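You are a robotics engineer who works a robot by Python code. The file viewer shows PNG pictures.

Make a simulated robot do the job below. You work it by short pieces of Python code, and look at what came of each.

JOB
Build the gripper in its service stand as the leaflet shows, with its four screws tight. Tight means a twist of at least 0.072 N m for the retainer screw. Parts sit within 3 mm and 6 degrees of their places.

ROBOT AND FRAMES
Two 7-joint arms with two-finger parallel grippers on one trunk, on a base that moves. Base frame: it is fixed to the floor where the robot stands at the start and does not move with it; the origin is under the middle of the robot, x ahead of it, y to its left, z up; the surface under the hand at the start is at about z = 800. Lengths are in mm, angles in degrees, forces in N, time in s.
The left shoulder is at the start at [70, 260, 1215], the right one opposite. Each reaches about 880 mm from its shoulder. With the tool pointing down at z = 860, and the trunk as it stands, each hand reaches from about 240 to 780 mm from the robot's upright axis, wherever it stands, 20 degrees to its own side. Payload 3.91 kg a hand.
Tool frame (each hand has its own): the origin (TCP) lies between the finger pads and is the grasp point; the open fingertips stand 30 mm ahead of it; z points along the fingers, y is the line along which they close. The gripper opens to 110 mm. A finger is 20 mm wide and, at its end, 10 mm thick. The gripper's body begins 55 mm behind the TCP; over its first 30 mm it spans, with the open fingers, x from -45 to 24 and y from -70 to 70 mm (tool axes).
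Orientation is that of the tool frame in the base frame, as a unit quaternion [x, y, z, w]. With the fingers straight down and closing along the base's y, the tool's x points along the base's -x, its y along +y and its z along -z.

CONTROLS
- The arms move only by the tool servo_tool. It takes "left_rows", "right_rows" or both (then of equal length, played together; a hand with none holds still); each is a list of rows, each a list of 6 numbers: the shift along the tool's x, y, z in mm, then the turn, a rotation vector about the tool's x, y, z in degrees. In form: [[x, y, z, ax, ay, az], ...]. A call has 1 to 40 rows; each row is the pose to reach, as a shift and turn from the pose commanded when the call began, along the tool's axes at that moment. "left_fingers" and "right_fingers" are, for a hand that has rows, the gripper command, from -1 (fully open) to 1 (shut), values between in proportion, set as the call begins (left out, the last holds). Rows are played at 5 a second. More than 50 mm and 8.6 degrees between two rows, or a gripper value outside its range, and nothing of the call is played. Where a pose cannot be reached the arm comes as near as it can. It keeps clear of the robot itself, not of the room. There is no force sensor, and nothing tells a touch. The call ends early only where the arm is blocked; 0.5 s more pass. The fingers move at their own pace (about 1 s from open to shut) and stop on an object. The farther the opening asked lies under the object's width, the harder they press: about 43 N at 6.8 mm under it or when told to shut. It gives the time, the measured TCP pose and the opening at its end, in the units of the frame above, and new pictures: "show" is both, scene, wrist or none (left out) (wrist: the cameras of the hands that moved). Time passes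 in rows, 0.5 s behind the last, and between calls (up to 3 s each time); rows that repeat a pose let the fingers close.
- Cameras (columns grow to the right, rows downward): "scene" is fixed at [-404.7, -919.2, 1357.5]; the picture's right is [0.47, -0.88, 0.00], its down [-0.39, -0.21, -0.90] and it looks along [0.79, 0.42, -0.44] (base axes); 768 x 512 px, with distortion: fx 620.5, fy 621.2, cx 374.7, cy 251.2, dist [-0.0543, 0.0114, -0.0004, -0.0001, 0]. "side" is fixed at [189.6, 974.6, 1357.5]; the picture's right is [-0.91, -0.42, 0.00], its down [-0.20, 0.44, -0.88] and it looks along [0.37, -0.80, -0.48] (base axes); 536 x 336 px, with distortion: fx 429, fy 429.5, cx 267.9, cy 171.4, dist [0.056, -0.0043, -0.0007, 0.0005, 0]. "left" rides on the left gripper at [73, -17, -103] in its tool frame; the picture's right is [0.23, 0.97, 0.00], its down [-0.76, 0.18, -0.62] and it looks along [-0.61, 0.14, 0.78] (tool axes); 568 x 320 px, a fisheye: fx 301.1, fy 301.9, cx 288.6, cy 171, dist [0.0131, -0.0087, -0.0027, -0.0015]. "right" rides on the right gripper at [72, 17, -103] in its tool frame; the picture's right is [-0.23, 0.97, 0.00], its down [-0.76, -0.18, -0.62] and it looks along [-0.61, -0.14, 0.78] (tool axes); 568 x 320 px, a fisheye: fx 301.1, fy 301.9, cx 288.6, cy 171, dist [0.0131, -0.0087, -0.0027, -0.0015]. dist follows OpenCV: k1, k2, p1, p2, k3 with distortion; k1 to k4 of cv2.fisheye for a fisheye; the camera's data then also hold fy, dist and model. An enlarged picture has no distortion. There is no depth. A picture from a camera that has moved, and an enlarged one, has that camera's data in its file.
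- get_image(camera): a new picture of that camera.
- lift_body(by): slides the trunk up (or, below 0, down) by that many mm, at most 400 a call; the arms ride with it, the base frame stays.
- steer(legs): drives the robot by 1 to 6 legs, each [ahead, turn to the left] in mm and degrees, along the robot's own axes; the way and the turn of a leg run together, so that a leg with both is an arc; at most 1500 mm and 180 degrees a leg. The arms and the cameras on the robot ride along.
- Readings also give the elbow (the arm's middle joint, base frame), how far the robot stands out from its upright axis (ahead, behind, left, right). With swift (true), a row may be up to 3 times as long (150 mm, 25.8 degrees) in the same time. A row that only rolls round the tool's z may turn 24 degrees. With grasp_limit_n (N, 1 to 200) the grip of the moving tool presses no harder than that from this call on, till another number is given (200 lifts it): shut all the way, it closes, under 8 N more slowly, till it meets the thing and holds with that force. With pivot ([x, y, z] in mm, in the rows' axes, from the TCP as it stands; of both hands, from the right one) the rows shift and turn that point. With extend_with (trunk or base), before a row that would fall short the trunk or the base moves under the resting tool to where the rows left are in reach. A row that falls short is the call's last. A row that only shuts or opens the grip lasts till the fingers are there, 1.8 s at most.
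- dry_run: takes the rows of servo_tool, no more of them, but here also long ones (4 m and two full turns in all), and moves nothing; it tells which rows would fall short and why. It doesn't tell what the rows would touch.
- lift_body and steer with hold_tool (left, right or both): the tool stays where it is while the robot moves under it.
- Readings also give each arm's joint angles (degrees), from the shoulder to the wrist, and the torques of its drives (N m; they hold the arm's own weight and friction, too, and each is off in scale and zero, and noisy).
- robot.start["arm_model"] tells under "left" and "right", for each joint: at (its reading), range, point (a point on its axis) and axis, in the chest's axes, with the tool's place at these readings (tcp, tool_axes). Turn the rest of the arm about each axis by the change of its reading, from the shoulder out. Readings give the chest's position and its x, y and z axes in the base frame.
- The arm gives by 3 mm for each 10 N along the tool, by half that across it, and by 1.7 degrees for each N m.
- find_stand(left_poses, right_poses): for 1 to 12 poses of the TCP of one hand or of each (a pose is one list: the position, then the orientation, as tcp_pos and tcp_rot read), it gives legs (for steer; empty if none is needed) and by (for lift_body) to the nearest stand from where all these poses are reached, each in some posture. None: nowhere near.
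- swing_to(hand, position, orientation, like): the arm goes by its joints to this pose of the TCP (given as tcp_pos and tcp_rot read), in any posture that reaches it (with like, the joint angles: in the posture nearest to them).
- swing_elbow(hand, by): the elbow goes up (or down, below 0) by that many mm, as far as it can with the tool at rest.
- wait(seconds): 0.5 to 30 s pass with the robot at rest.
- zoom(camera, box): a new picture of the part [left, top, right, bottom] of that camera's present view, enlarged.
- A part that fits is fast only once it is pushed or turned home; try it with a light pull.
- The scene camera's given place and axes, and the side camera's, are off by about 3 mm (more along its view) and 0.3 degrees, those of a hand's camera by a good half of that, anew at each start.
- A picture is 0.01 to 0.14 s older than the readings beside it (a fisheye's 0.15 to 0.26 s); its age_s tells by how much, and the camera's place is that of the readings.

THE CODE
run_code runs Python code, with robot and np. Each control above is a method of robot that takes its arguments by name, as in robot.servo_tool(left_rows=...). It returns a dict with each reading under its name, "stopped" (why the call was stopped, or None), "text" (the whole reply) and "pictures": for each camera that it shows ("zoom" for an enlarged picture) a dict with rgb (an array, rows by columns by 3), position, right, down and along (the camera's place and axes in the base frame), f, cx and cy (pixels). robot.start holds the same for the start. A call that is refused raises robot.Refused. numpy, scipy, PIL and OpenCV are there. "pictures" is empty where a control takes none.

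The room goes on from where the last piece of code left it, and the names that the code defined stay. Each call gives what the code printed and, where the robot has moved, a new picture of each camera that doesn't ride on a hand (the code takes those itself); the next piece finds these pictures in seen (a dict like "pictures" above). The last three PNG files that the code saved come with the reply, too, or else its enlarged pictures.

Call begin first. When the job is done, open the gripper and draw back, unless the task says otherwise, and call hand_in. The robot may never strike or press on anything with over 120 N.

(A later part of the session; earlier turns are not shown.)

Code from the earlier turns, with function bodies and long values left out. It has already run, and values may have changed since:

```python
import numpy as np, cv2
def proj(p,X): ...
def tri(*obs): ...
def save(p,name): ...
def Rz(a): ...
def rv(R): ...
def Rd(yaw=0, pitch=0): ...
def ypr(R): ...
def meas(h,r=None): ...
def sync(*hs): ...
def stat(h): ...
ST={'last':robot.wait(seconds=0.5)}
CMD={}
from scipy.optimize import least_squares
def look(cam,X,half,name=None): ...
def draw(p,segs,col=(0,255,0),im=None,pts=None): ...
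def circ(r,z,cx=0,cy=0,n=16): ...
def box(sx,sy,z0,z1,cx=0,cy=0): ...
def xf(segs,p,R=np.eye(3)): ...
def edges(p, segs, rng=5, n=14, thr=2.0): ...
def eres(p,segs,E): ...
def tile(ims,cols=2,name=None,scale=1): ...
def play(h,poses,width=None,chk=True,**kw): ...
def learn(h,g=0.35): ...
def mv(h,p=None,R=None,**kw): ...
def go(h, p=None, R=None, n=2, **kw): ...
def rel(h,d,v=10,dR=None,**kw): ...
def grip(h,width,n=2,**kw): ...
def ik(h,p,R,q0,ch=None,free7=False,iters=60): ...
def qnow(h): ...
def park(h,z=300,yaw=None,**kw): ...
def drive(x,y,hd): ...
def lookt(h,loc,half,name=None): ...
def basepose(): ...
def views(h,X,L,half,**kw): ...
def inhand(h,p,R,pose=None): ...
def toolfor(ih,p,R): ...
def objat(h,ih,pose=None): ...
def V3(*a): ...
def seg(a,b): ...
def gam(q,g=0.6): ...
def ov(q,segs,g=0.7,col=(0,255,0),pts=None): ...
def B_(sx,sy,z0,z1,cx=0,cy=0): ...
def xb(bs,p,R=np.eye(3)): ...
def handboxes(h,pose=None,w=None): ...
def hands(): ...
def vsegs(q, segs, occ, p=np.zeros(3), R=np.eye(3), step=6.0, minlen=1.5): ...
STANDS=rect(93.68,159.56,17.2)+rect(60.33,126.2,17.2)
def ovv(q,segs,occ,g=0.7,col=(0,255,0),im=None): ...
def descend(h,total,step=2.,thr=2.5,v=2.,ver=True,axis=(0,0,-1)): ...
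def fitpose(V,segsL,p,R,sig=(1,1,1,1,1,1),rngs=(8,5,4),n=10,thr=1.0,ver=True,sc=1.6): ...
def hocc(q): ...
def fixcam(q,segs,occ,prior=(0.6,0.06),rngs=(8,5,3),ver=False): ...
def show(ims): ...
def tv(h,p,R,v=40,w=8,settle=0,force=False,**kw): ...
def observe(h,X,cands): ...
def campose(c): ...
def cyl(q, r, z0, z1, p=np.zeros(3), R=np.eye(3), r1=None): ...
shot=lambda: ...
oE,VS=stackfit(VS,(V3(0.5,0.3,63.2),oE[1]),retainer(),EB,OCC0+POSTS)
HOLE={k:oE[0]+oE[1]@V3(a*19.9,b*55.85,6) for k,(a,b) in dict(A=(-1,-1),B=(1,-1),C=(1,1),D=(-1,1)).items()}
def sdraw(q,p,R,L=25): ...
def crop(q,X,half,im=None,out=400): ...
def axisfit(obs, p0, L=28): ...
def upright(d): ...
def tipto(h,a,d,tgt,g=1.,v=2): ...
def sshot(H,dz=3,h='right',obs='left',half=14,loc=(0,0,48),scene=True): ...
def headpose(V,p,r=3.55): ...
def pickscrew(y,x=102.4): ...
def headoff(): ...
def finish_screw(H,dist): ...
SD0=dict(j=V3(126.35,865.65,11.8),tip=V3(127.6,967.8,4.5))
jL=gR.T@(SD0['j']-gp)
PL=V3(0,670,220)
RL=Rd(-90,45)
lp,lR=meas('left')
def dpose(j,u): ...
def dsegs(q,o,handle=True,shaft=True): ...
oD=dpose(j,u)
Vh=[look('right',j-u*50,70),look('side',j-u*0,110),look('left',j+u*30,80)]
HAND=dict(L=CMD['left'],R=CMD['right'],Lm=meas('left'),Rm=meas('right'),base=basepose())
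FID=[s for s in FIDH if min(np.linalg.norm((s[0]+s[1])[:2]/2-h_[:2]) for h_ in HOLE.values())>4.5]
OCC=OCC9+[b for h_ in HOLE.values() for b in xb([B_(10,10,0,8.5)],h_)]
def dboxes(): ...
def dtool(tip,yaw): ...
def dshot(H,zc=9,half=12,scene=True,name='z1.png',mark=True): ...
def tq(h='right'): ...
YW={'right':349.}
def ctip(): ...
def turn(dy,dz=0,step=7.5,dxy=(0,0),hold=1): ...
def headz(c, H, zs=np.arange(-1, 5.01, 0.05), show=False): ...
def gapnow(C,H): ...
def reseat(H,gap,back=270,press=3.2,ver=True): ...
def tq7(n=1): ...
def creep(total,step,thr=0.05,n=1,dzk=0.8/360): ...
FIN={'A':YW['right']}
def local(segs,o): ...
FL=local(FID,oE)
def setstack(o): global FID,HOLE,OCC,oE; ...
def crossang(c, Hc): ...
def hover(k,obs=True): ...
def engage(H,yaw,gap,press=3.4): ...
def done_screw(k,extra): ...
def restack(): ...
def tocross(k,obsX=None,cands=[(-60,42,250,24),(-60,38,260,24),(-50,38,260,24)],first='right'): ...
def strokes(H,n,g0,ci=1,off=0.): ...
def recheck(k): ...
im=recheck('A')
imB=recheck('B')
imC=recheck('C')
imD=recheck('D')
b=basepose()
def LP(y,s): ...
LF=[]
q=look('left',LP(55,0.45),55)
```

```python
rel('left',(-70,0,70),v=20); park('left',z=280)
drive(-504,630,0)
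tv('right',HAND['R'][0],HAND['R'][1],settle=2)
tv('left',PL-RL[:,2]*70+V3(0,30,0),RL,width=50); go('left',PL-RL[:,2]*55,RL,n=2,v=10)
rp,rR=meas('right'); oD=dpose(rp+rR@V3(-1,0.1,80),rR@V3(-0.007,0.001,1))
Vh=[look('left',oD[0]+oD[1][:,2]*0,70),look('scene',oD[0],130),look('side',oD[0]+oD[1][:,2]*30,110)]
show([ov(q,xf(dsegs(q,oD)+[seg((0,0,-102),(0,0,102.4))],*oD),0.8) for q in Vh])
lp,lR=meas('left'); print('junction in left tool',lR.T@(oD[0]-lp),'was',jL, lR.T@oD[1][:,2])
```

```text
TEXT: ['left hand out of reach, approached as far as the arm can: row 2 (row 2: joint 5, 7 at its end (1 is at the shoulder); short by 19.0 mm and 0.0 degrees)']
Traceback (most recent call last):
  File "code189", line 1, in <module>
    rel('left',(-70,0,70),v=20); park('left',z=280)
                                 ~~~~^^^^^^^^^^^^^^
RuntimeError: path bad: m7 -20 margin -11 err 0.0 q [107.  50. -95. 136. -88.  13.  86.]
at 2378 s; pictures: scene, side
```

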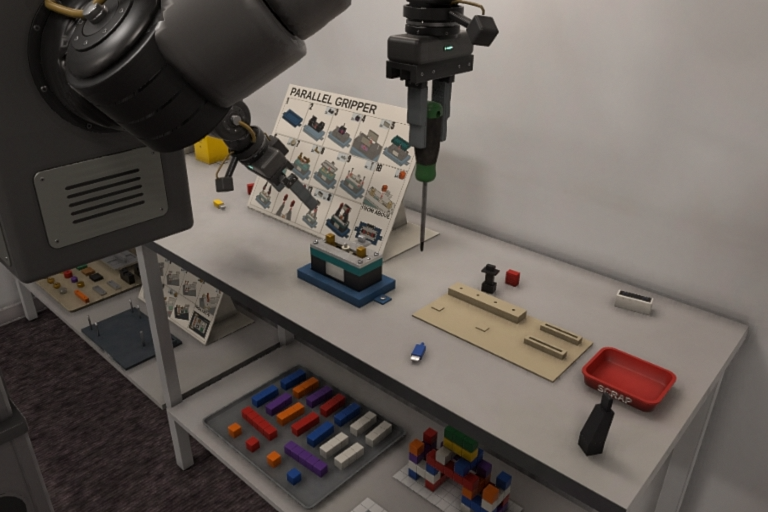

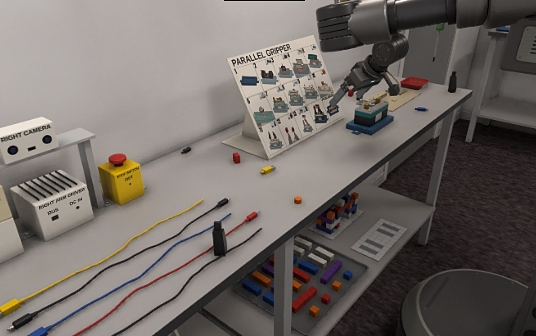

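```python
sync('left'); stat('left')
p,R=CMD['left']
r=play('left',[(p,Rz(-4)@R),(p,Rz(-8)@R),(p,Rz(-8)@R)],chk=False); stat('left')
```

```text
left p [  2.65 149.23 148.5 ] ypr [-10.26  38.01   0.08] w 110.0 q [76.3, 27.7, -93.1, 122.2, -83.8, -53.1, 172.6] dcmd [0. 0. 0.]
left p [  2.61 152.11 146.3 ] ypr [-18.47  37.88   0.38] w 110.0 q [75.4, 33.0, -93.1, 122.6, -70.2, -51.6, 152.1] dcmd [-0.04  2.89 -2.2 ]
at 2379 s; pictures: scene, side
```

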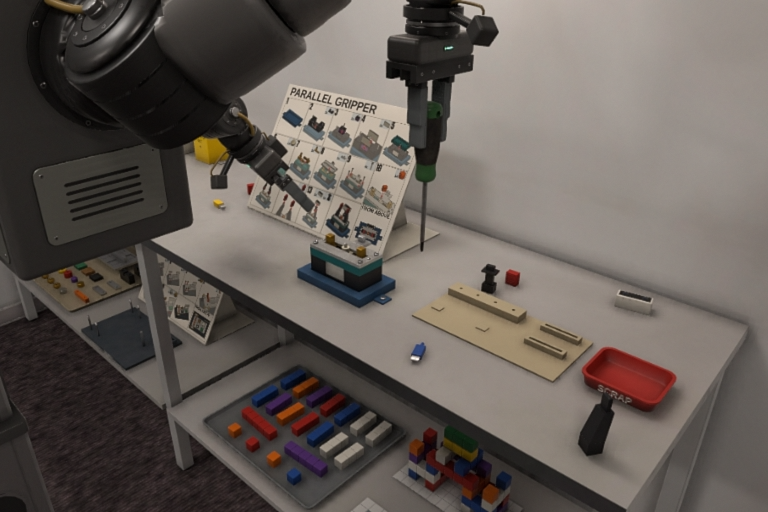

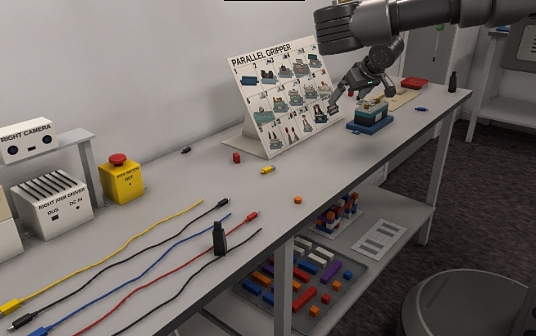

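```python
learn('left',0.7); tv('left',V3(-20,200,200),Rd(-50,20)); park('left',z=280)
drive(-504,630,0)
tv('right',HAND['R'][0],HAND['R'][1],settle=2)
tv('left',PL-RL[:,2]*70+V3(0,30,0),RL,width=50); go('left',PL-RL[:,2]*55,RL,n=2,v=10)
rp,rR=meas('right'); oD=dpose(rp+rR@V3(-1,0.1,80),rR@V3(-0.007,0.001,1))
Vh=[look('left',oD[0]+oD[1][:,2]*0,70),look('scene',oD[0],130),look('side',oD[0]+oD[1][:,2]*30,110)]
show([ov(q,xf(dsegs(q,oD)+[seg((0,0,-102),(0,0,102.4))],*oD),0.8) for q in Vh])
lp,lR=meas('left'); print('junction in left tool',lR.T@(oD[0]-lp),'was',jL, lR.T@oD[1][:,2])
```

```text
Traceback (most recent call last):
  File "code191", line 1, in <module>
    learn('left',0.7); tv('left',V3(-20,200,200),Rd(-50,20)); park('left',z=280)
                                                              ~~~~^^^^^^^^^^^^^^
RuntimeError: path bad: m7 61 margin -1 err 0.0 q [109.  50. -99. 135. -85.  13.  86.]
at 2380 s; pictures: scene, side
```

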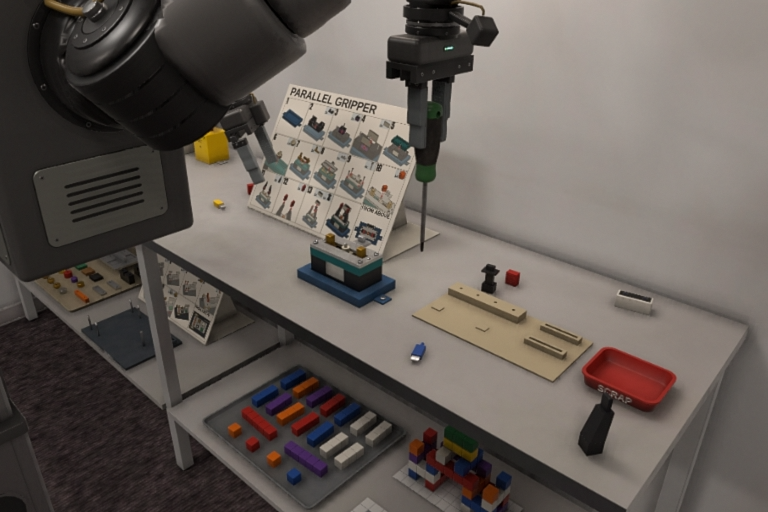

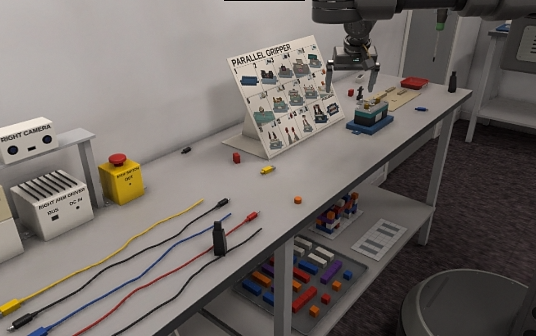

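```python
tv('left',V3(-50,260,250),Rd(-85,8)); stat('left'); tv('left',V3(-90,300,270),Rd(-90)); stat('left')
drive(-504,630,0)
tv('right',HAND['R'][0],HAND['R'][1],settle=2)
tv('left',PL-RL[:,2]*70+V3(0,30,0),RL,width=50); go('left',PL-RL[:,2]*55,RL,n=2,v=10)
rp,rR=meas('right'); oD=dpose(rp+rR@V3(-1,0.1,80),rR@V3(-0.007,0.001,1))
Vh=[look('left',oD[0]+oD[1][:,2]*0,70),look('scene',oD[0],130),look('side',oD[0]+oD[1][:,2]*30,110)]
show([ov(q,xf(dsegs(q,oD)+[seg((0,0,-102),(0,0,102.4))],*oD),0.8) for q in Vh])
lp,lR=meas('left'); print('junction in left tool',lR.T@(oD[0]-lp),'was',jL, lR.T@oD[1][:,2])
```

```text
left p [-49.38 261.86 250.7 ] ypr [-84.76   8.16  -0.29] w 110.0 q [108.6, 44.9, -108.7, 121.4, -70.6, 9.8, 82.6] dcmd [0.4  1.21 0.46]
left p [-92.5  300.52 267.6 ] ypr [-89.73   0.14   0.18] w 110.0 q [119.3, 45.5, -118.2, 130.7, -71.9, 10.8, 83.2] dcmd [-0.75  0.16 -0.72]
base [-511.8     5.5    89.02]
base [-508.67  627.17   89.22]
base [-504.93  625.15   -0.58]
junction in left tool [14.3   0.72 77.26] was [13.92 -0.05 22.5 ] [ 1.   -0.    0.06]
at 2406 s; pictures: scene, side, z1.png, z2.png
```

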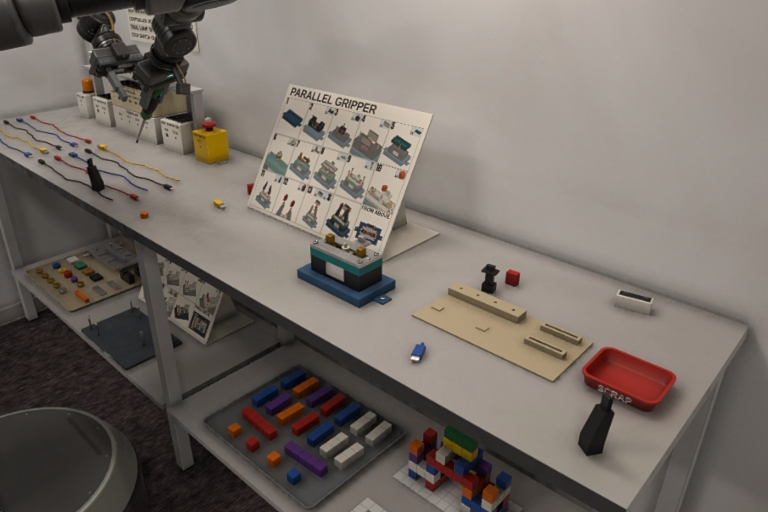

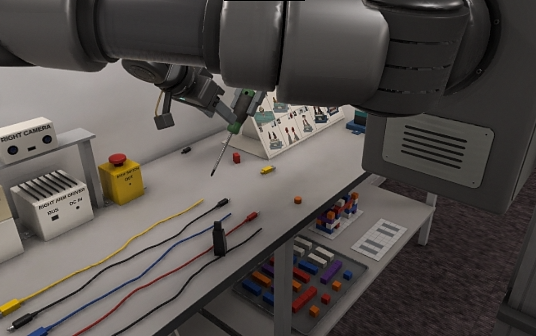

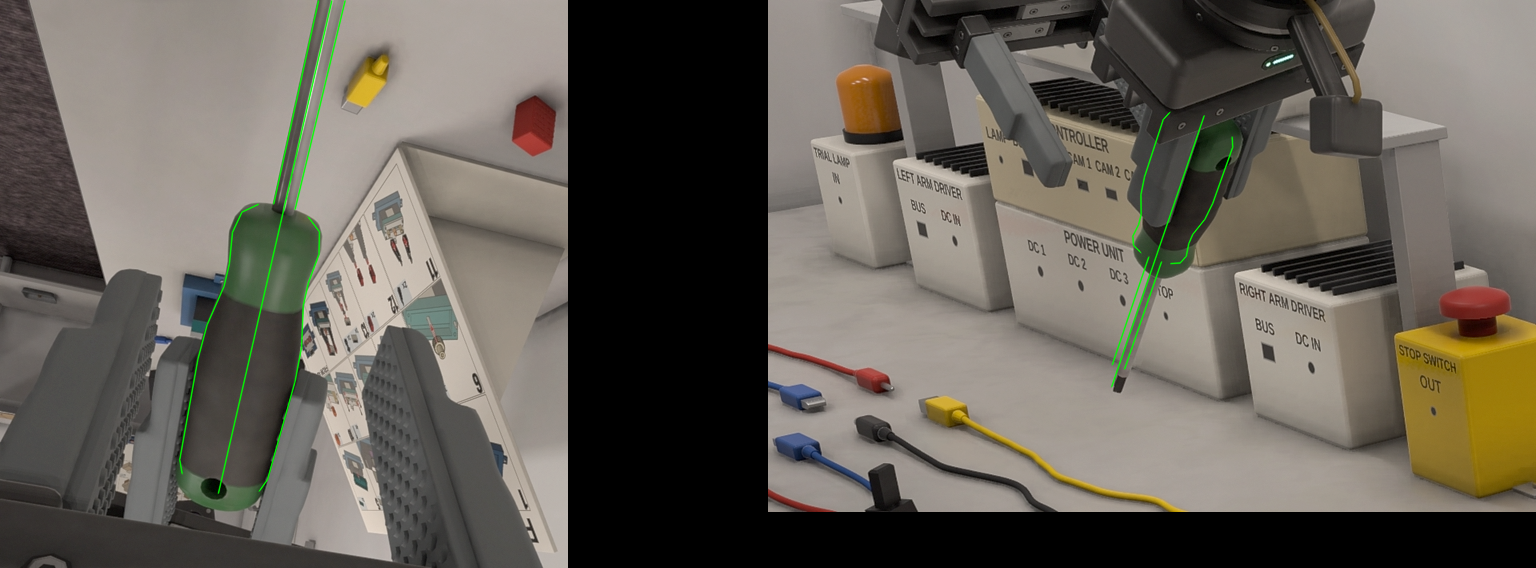

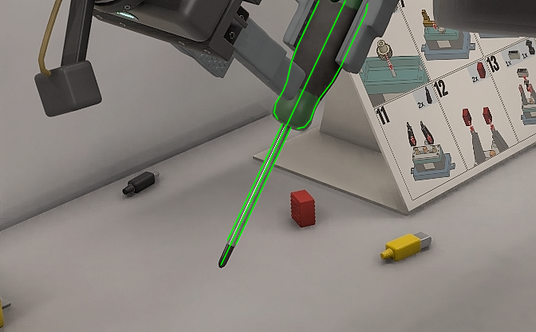

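```python
mv('left',PL+V3(0.3,0,0),RL,v=6,free=False); w=grip('left',0,8,grasp_limit_n=45); print(w); stat('left'); stat('right')
a=lookt('left',(0,0,22),60)
if 24<w<29:
    grip('right',56,5); print(grip('left',0,3)); rel('right',-CMD['right'][1][:,2]*80,v=8)
b_=lookt('left',(0,0,22),60); tile([gam(a,0.8),gam(b_,0.8),gam(look('side',oD[0],110),0.8)],3,'z1.png')
```

```text
26.6
left p [  1.34 670.   218.9 ] ypr [-90.06  44.95  -0.18] w 26.6 q [91.1, 33.4, -105.0, 107.6, -32.6, 8.9, 76.1] dcmd [ 1.04  0.   -1.1 ]
right p [  1.45 611.69 253.9 ] ypr [104.48  39.92  -9.28] w 31.1 q [99.2, 25.6, -107.7, 106.7, -33.8, 9.6, 73.9] dcmd [1.35 0.31 0.12]
26.6
at 2417 s; pictures: scene, side, z1.png
```

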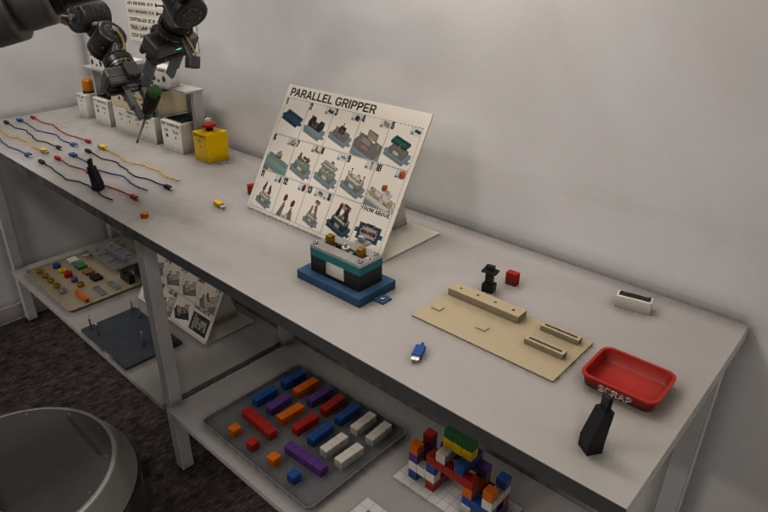

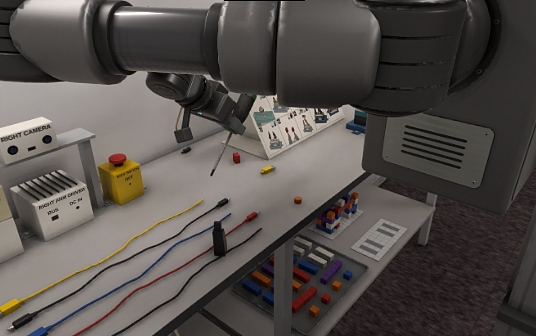

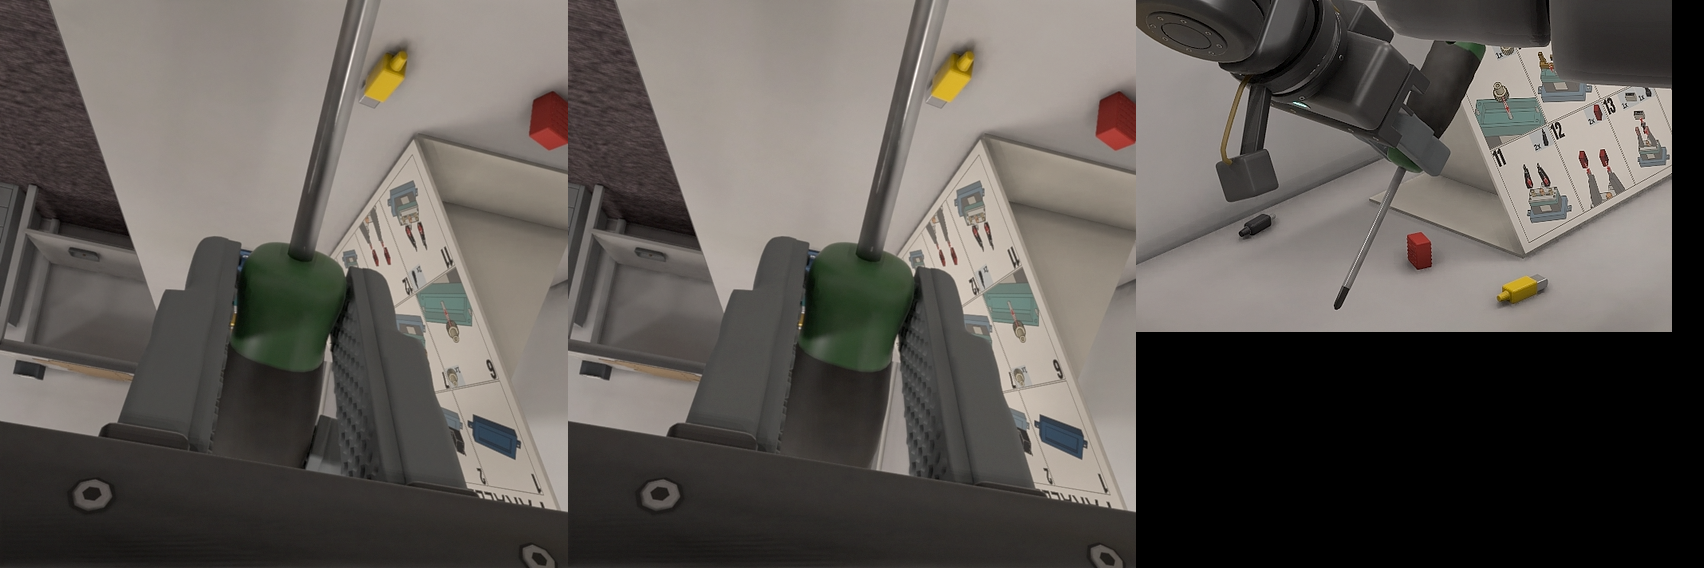

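```python
b=basepose(); tv('right',V3(b[0]+430,b[1]-280,300),Rd(90),width=110)
tv('left',V3(60,780,220),Rd(-90)); tv('left',V3(126.6,852,150),Rd(-90)); go('left',V3(126.6,852,60),Rd(-90),n=2,v=12)
mv('left',V3(126.6,852,40),v=4,free=False); descend('left',6.5,step=1.3,thr=1.8,v=1.3); stat('left')
s0=look('side',(126,860,15),70)
grip('left',32,4); grip('left',48,3); rel('left',(0,0,50),v=6); mv('left',V3(110,850,170),v=20)
s1=look('side',(126,860,15),70); q=look('left',(126,860,12),120)
print(proj(q,[SD0['j'],SD0['tip']]))
tile([gam(s0,0.8),gam(s1,0.8),ov(q,[seg(SD0['j'],SD0['tip'])],0.8)],3,'z1.png')
```

```text
descend [(1.3, 0.4, 0.3, 0.2), (2.6, 1.4, -2.0, 0.9), (3.9, 1.4, -1.7, -0.3), (5.2, 0.1, -1.1, -0.2), (6.5, 0.1, -0.1, 0.4)] tilt [0.05 0.25 0.11]
left p [126.69 851.91  33.9 ] ypr [-89.89  -0.05  -0.25] w 26.5 q [84.7, 12.9, -125.9, 55.7, -55.5, 15.5, 49.8] dcmd [ 0.09 -0.09  0.4 ]
[[ 277.5   128.75]
 [ 354.51 -174.73]]
at 2437 s; pictures: scene, side, z1.png
```

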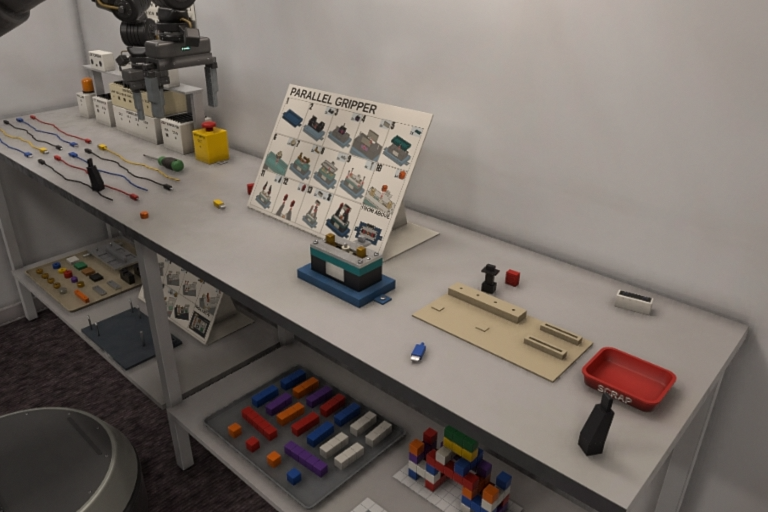

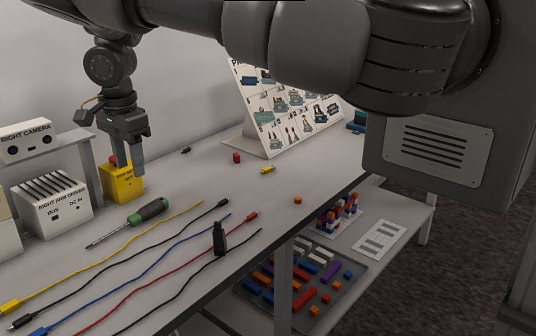

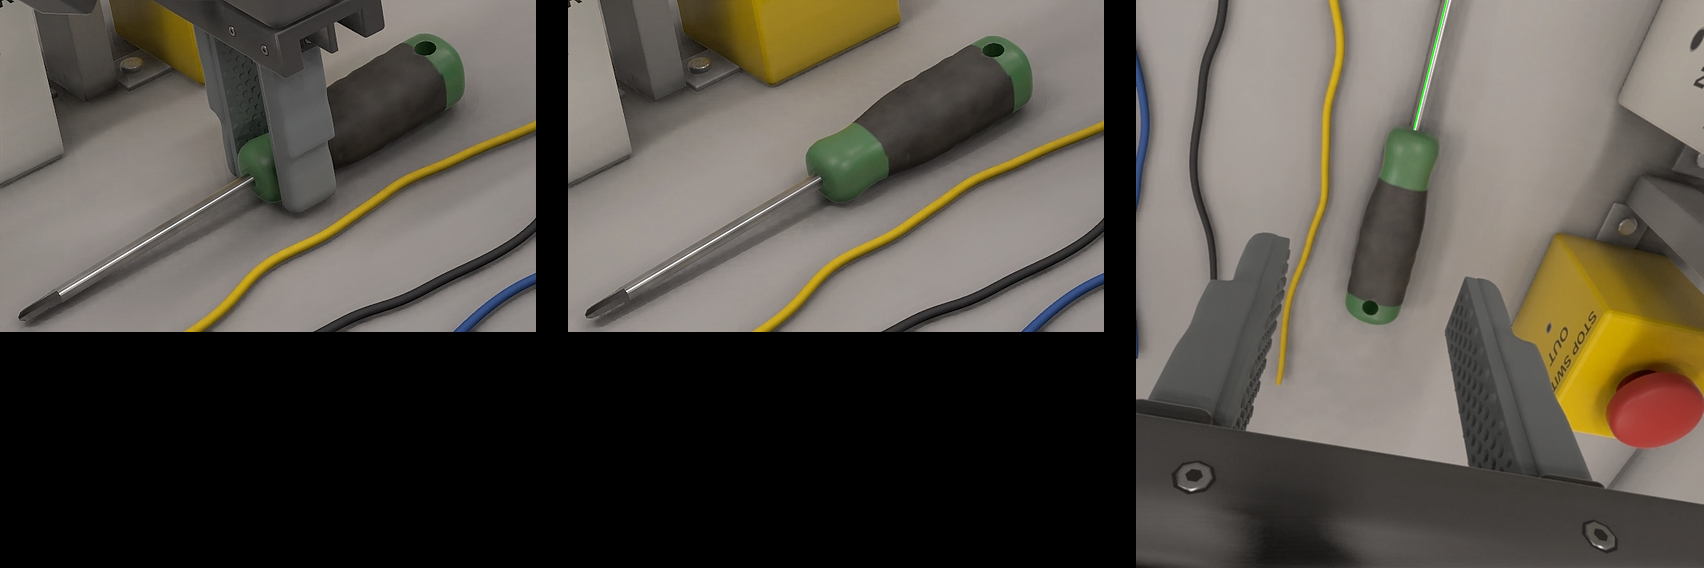

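```python
tv('left',V3(-60,920,280),Rd(-90),width=110)
CP=V3(-96,551,6)
for yw in (60,90,120,150,180,220,270):
    q,e,m=ik('right',V3(-96,551,33),Rd(yw),qnow('right')); print(yw,round(e,1),round(m),q.round())
VC=views('right',CP,[(90,25,250,22),(150,25,250,22),(200,25,250,22)],22)
tile([gam(q,0.8) for q in VC],3,'z1.png')
```

```text
60 0.0 23 [  84.    5. -121.  104.  -61.  -13.  127.]
90 0.0 23 [  84.    6. -121.  104.  -61.  -13.   97.]
120 0.0 23 [  84.    6. -121.  104.  -61.  -13.   67.]
150 0.0 23 [  84.    6. -121.  104.  -61.  -13.   37.]
180 0.0 23 [  84.    6. -121.  104.  -61.  -13.    7.]
220 0.0 23 [  84.    6. -121.  104.  -61.  -13.  -33.]
270 0.0 23 [  84.    6. -121.  104.  -61.  -13.  -83.]
at 2446 s; pictures: scene, side, z1.png
```

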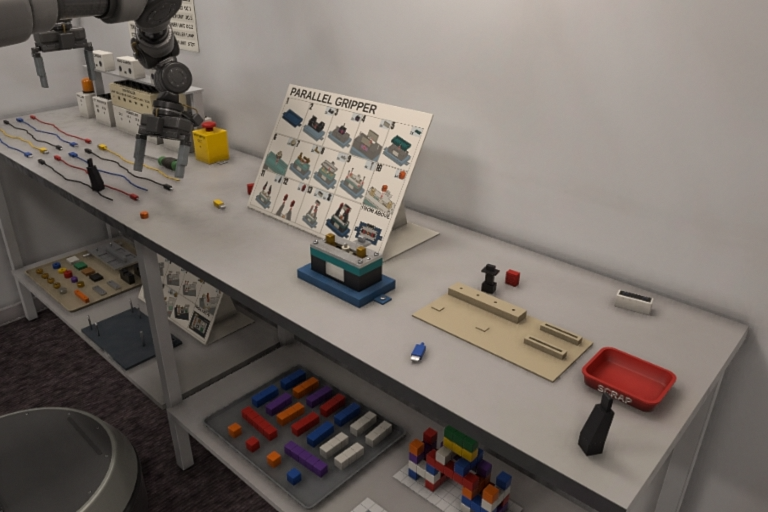

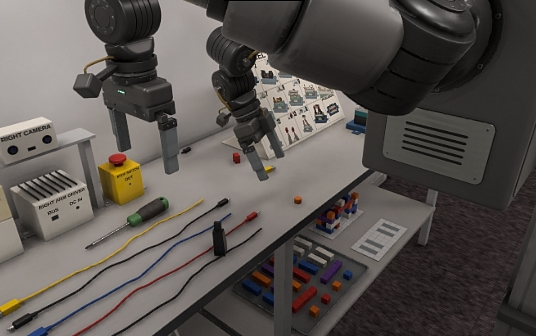

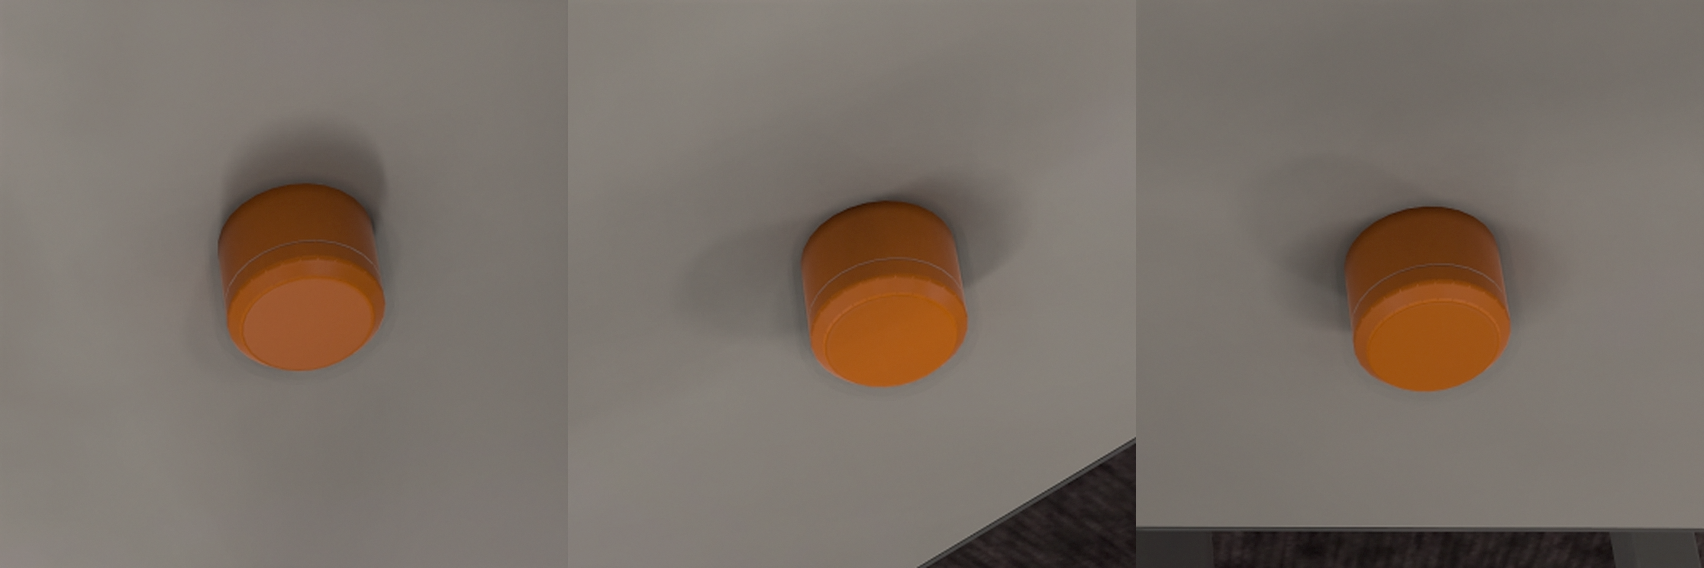

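```python
T=tri((VC[0],(308,324)),(VC[1],(891-568,341)),(VC[2],(1433-1136,346))); print(T)
def capsegs(q,o,r,h,rt):
    d=o[1].T@(q['position']-o[0]); a0=np.arctan2(d[1],d[0]); a=a0+np.radians(np.linspace(-80,80,9)); c=np.c_[r*np.cos(a),r*np.sin(a),np.zeros(9)]
    return cyl(q,r,0.8,h-2,*o)+[(c[i],c[i+1]) for i in range(8)]+circ(rt,h,n=12)
def f(x):
    out=[]
    for q,E in zip(VC,EE): out.append(eres(q,xf(capsegs(q,(V3(x[0],x[1],x[5]),np.eye(3)),x[2],x[3],x[4]),V3(x[0],x[1],x[5])),E))
    return np.r_[np.concatenate(out),x[5]*3]
x=np.array([T[0][0],T[0][1],8,T[0][2],6.3,0])
for rng in (14,8,4):
    EE=[edges(q,xf(capsegs(q,(V3(x[0],x[1],x[5]),np.eye(3)),x[2],x[3],x[4]),V3(x[0],x[1],x[5])),rng,4,1.0) for q in VC]; x=least_squares(f,x,loss='soft_l1').x
print(x); oC=(V3(x[0],x[1],x[5]),np.eye(3))
tile([ov(q,xf(capsegs(q,oC,*x[2:5]),*oC),0.8) for q in VC],3,'z1.png')
```

```text
(array([-98.69, 548.79,  13.14]), [0.3, 0.63, 0.37])
[-98.51 548.82   8.91  12.68   7.6    0.36]
at 2446 s; pictures: z1.png
```

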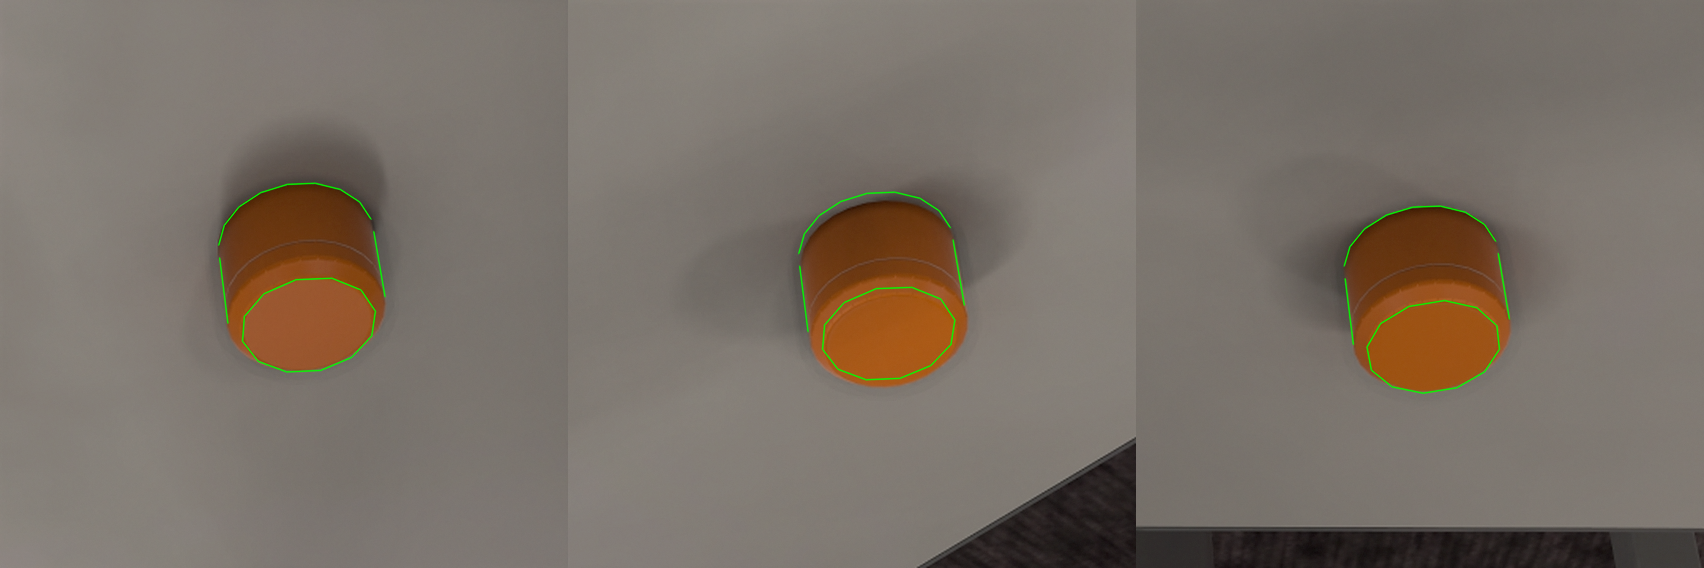

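```python
CAP=(8.9,12.5,7.5)
tv('right',V3(-98.5,548.8,110),Rd(90),width=36); go('right',V3(-98.5,548.8,55),Rd(90),n=2,v=12); mv('right',V3(-98.5,548.8,34),v=3,free=False); stat('right')
def capfit(V,o,sig=(2,2,0.3,0.01,0.01,0.01),occ=None,rngs=(16,8,4)):
    occ=hands() if occ is None else occ
    for k in range(2): o=fitpose(V,[vsegs(q,capsegs(q,o,*CAP),occ,*o) for q in V],*o,n=4,sig=sig,rngs=rngs if k==0 else (4,3),ver=k==1)
    return o
q=lookt('right',(0,0,28),25); o=capfit([q],(V3(-98.5,548.8,0),np.eye(3))); print(inhand('right',*o,q['tool'])[0]); save(ov(q,xf(capsegs(q,o,*CAP),*o),0.8),'z1.png')
```

```text
right p [-99.3  548.74  34.7 ] ypr [89.7  -0.21 -0.27] w 35.8 q [79.2, 7.8, -114.8, 103.3, -66.9, -16.6, 94.6] dcmd [-0.8  -0.06  0.7 ]
fit d [-0.01 -0.05  0.08 -0.   -0.    0.  ] n 85 med 0.95 inl 0.60
[-0.4  -0.5  34.31]
at 2455 s; pictures: scene, side, z1.png
```

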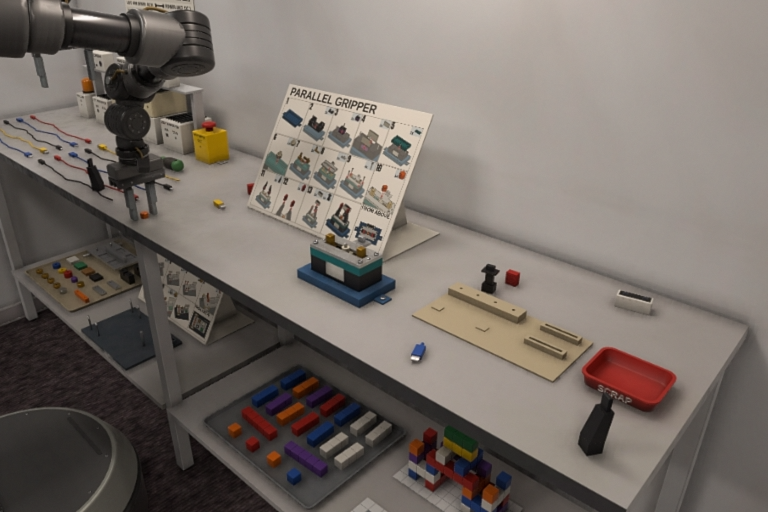

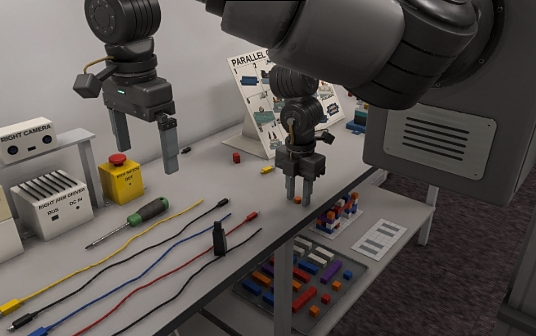

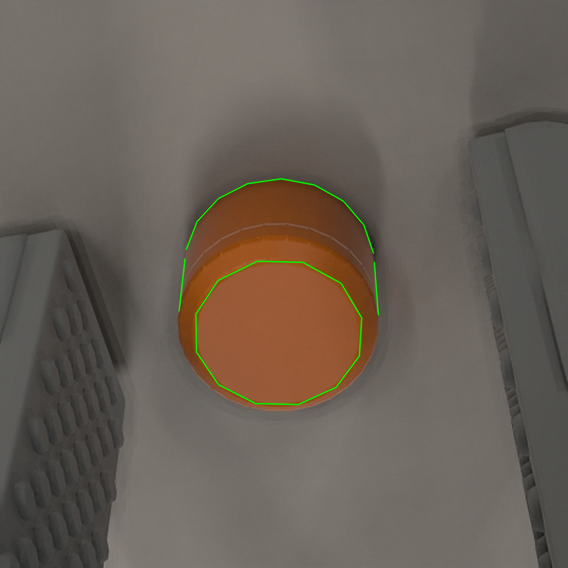

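```python
rel('right',(0.4,0,-1),v=1); print(grip('right',0,8,grasp_limit_n=45)); q0=lookt('right',(0,0,28),25)
rel('right',(0,0,30),v=6); q=lookt('right',(0,0,28),25); tp,tR=q['tool']
o=capfit([q],(tp+tR@V3(-0.4,0,33.4),np.eye(3)),sig=(2,2,0.3,0.3,0.3,0.01)); ihC=inhand('right',*o,q['tool']); print(ihC[0],rv(o[1]))
tile([gam(q0,0.8),ov(q,xf(capsegs(q,o,*CAP),*o),0.8)],2,'z1.png')
b=basepose(); mv('right',CMD['right'][0]+[0,0,100]); tv('right',V3(b[0]+430,b[1]-280,280),Rd(90))
drive(-510,0,0); print(ST['last']['right_width'])
```

```text
16.6
fit d [-0.09 -0.22  0.41 -0.08  0.16 -0.  ] n 48 med 0.81 inl 0.69
[-0.74  0.32 32.48] [-0.25  0.33  0.  ]
base [-505.41  626.58   89.32]
base [-513.95    6.17   89.52]
base [-512.73    6.28    0.02]
16.6
at 2478 s; pictures: scene, side, z1.png
```

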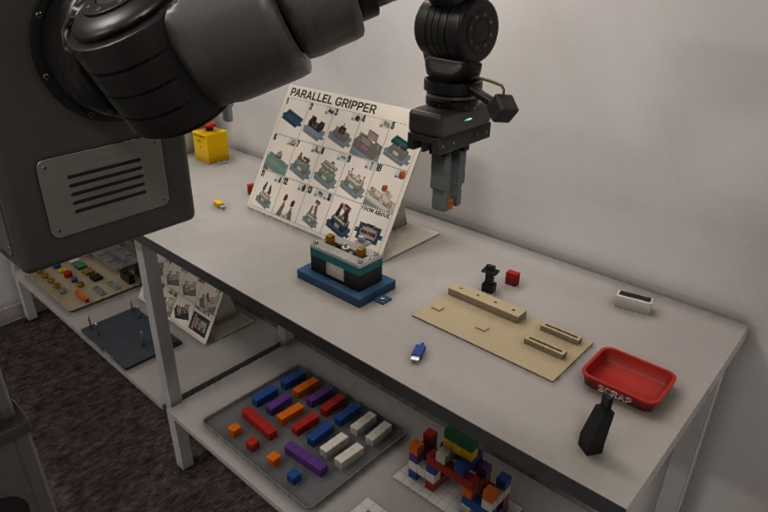

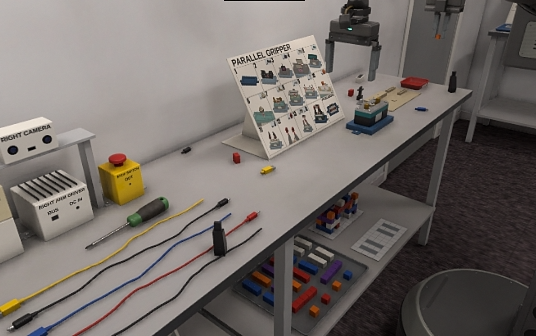

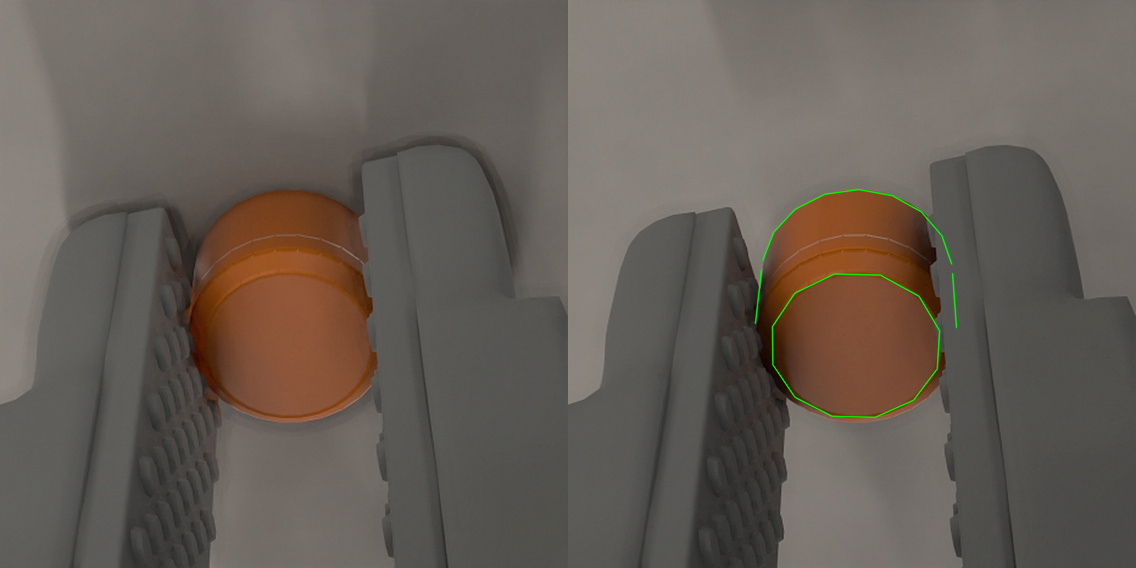

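```python
def dboxes(): return []
VS=views('left',V3(5,0,70),[(-20,25,260,22),(-100,25,260,22),(-60,38,270,22)],62)
VS.append(look('scene',V3(0,0,55),70))
occ=hands()+OCC
VS=[fixcam(q,STANDS,hocc(q)+OCC,rngs=(14,8,4,3)) for q in VS]
o=fitpose(VS,[vsegs(q,FL,hocc(q)+OCC,*oE) for q in VS],*oE,n=5,sig=(1,1,1,0.05,0.05,1),rngs=(6,4,3)); setstack(o); print('stack',o[0],rv(o[1]))
VS=[fixcam(q,FID,hocc(q)+OCC,rngs=(8,4,3)) for q in VS]
C=[crop(q,V3(0,0,76),16,out=375) for q in VS]; C2=[crop(q,V3(41,0,74),16,out=375) for q in VS]
S0=oE[0]*[1,1,0]
ims=[ov(c,xf(cyl(c,3,72.2,78.8,S0)+circ(2.3,79.6)+circ(6.9,72),S0),0.8) for c in C]+[ov(c,xf(box(7,12,6,17.5,40.9),*oE),0.8) for c in C2]
tile(ims,4,'z1.png')
```

```text
fit d [ 0.59 -0.58  0.06 -0.05 -0.06  0.5 ] n 854 med 0.63 inl 0.80
stack [ 0.81 -1.03 62.54] [-0.03 -0.07  0.03]
at 2498 s; pictures: scene, side, z1.png
```

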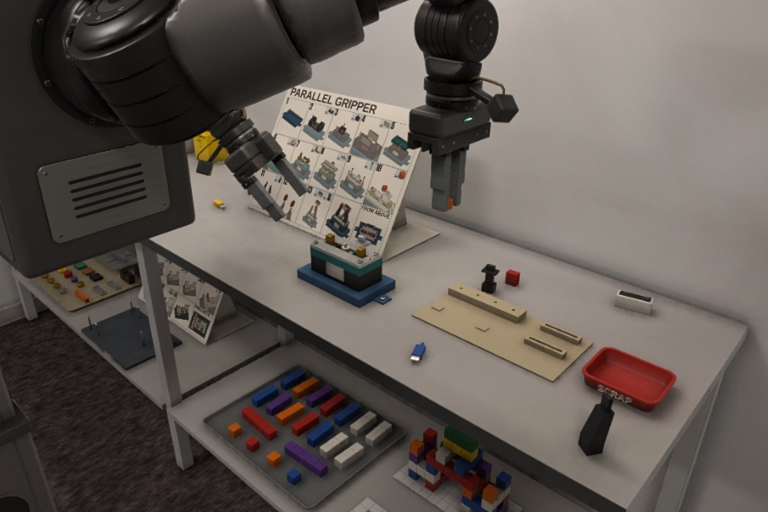

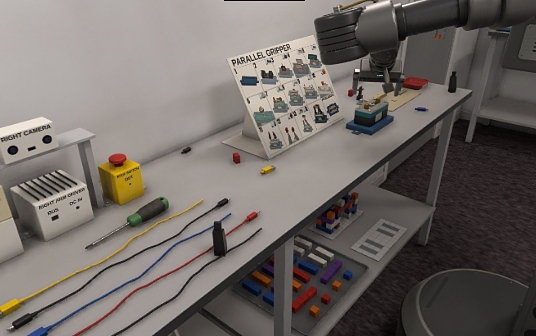

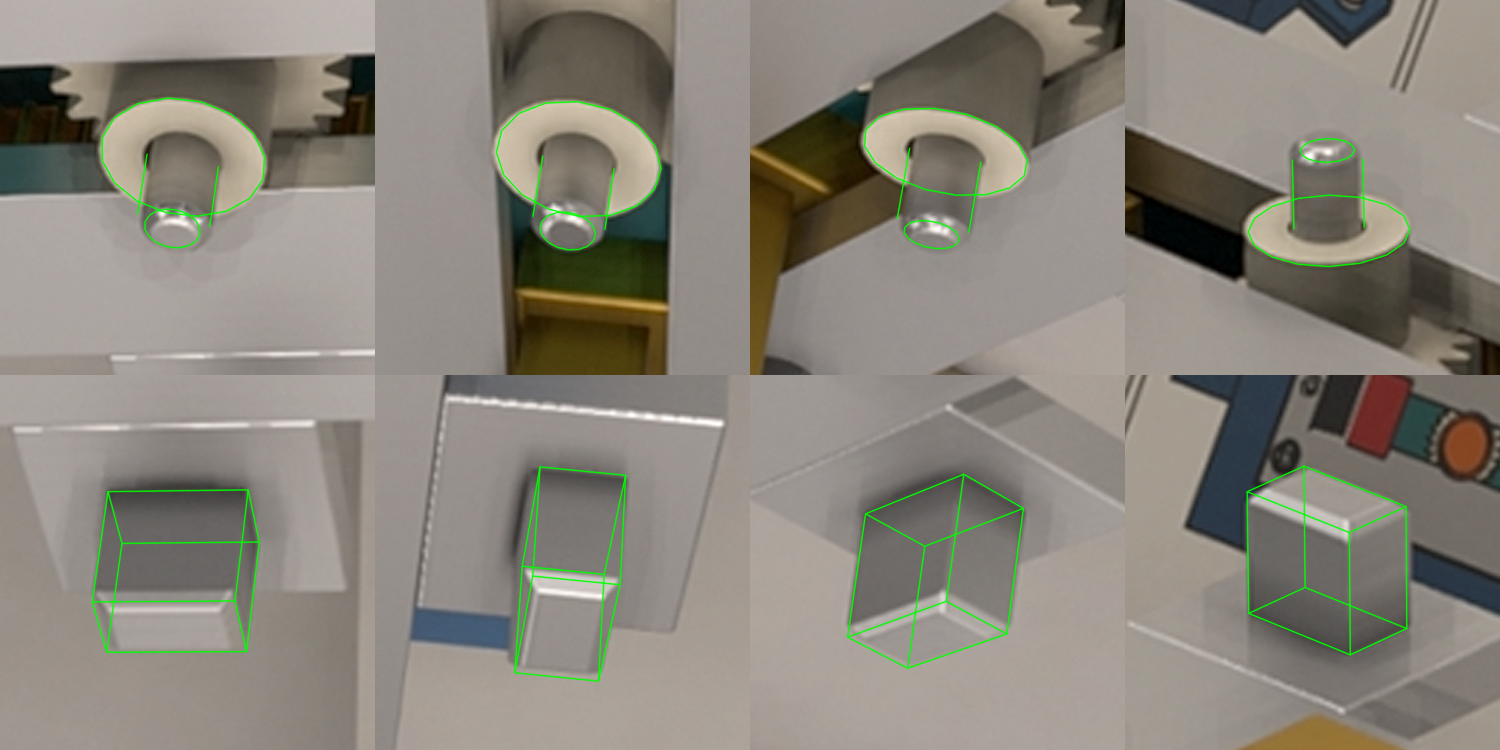

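```python
SH=V3(oE[0][0],oE[0][1],79.8)
observe('left',SH,[(-90,38,310,20),(-85,35,320,20)])
tp,tR=toolfor(ihC,SH+[0,0,4],Rz(ypr(Rd(90)@ihC[1]@np.diag([-1.,1,-1]))[0]*0)) 
tR=Rd(90); tp=SH+[0,0,4]-tR@ihC[0]
tv('right',tp+[0,0,70],tR); go('right',tp+[0,0,6],tR,n=2,v=10); mv('right',tp,tR,v=2,free=False)
def capmeas(show_=True):
    V=[lookt('right',(0,0,40),42),look('left',SH,45),look('scene',SH-[0,0,10],55)]; occ=hands()+OCC+xb([B_(18,18,0,12.5)],*objat('right',ihC))
    V=[fixcam(q,FID,occ,rngs=(14,8,4,3)) for q in V]; cp=campose(V[0]); o=(cp[0]+cp[1]@ihC[0],np.eye(3))
    hb=handboxes('right',cp)+handboxes('left'); o2=capfit(V,o,sig=(1,1,1,0.3,0.3,0.01),occ=hb+OCC,rngs=(10,6,4))
    print('cap-SH',o2[0]-SH,rv(o2[1]),'by hand',o[0]-SH,'cmd',CMD['right'][0]+CMD['right'][1]@ihC[0]-SH)
    C=[crop(q,SH+[0,0,4],18,out=500) for q in V]
    tile([draw(c,xf(cyl(c,3,-7,-1,SH)+circ(2.3,0),SH),(255,0,255),ovv(c,xf(capsegs(c,o2,*CAP),*o2),hb,0.8)) for c in C],3,'z1.png'); return o2
o=capmeas()
```

```text
observer (-90, 38, 310, 20) [  0.81 141.72 207.24]
fit d [-0.03 -0.03 -0.01 -0.06  0.04 -0.  ] n 133 med 0.56 inl 0.81
cap-SH [-0.4   0.19  2.97] [-0.14  0.08 -0.  ] by hand [-0.46  0.33  2.74] cmd [ 0. -0.  4.]
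at 2506 s; pictures: scene, side, z1.png
```

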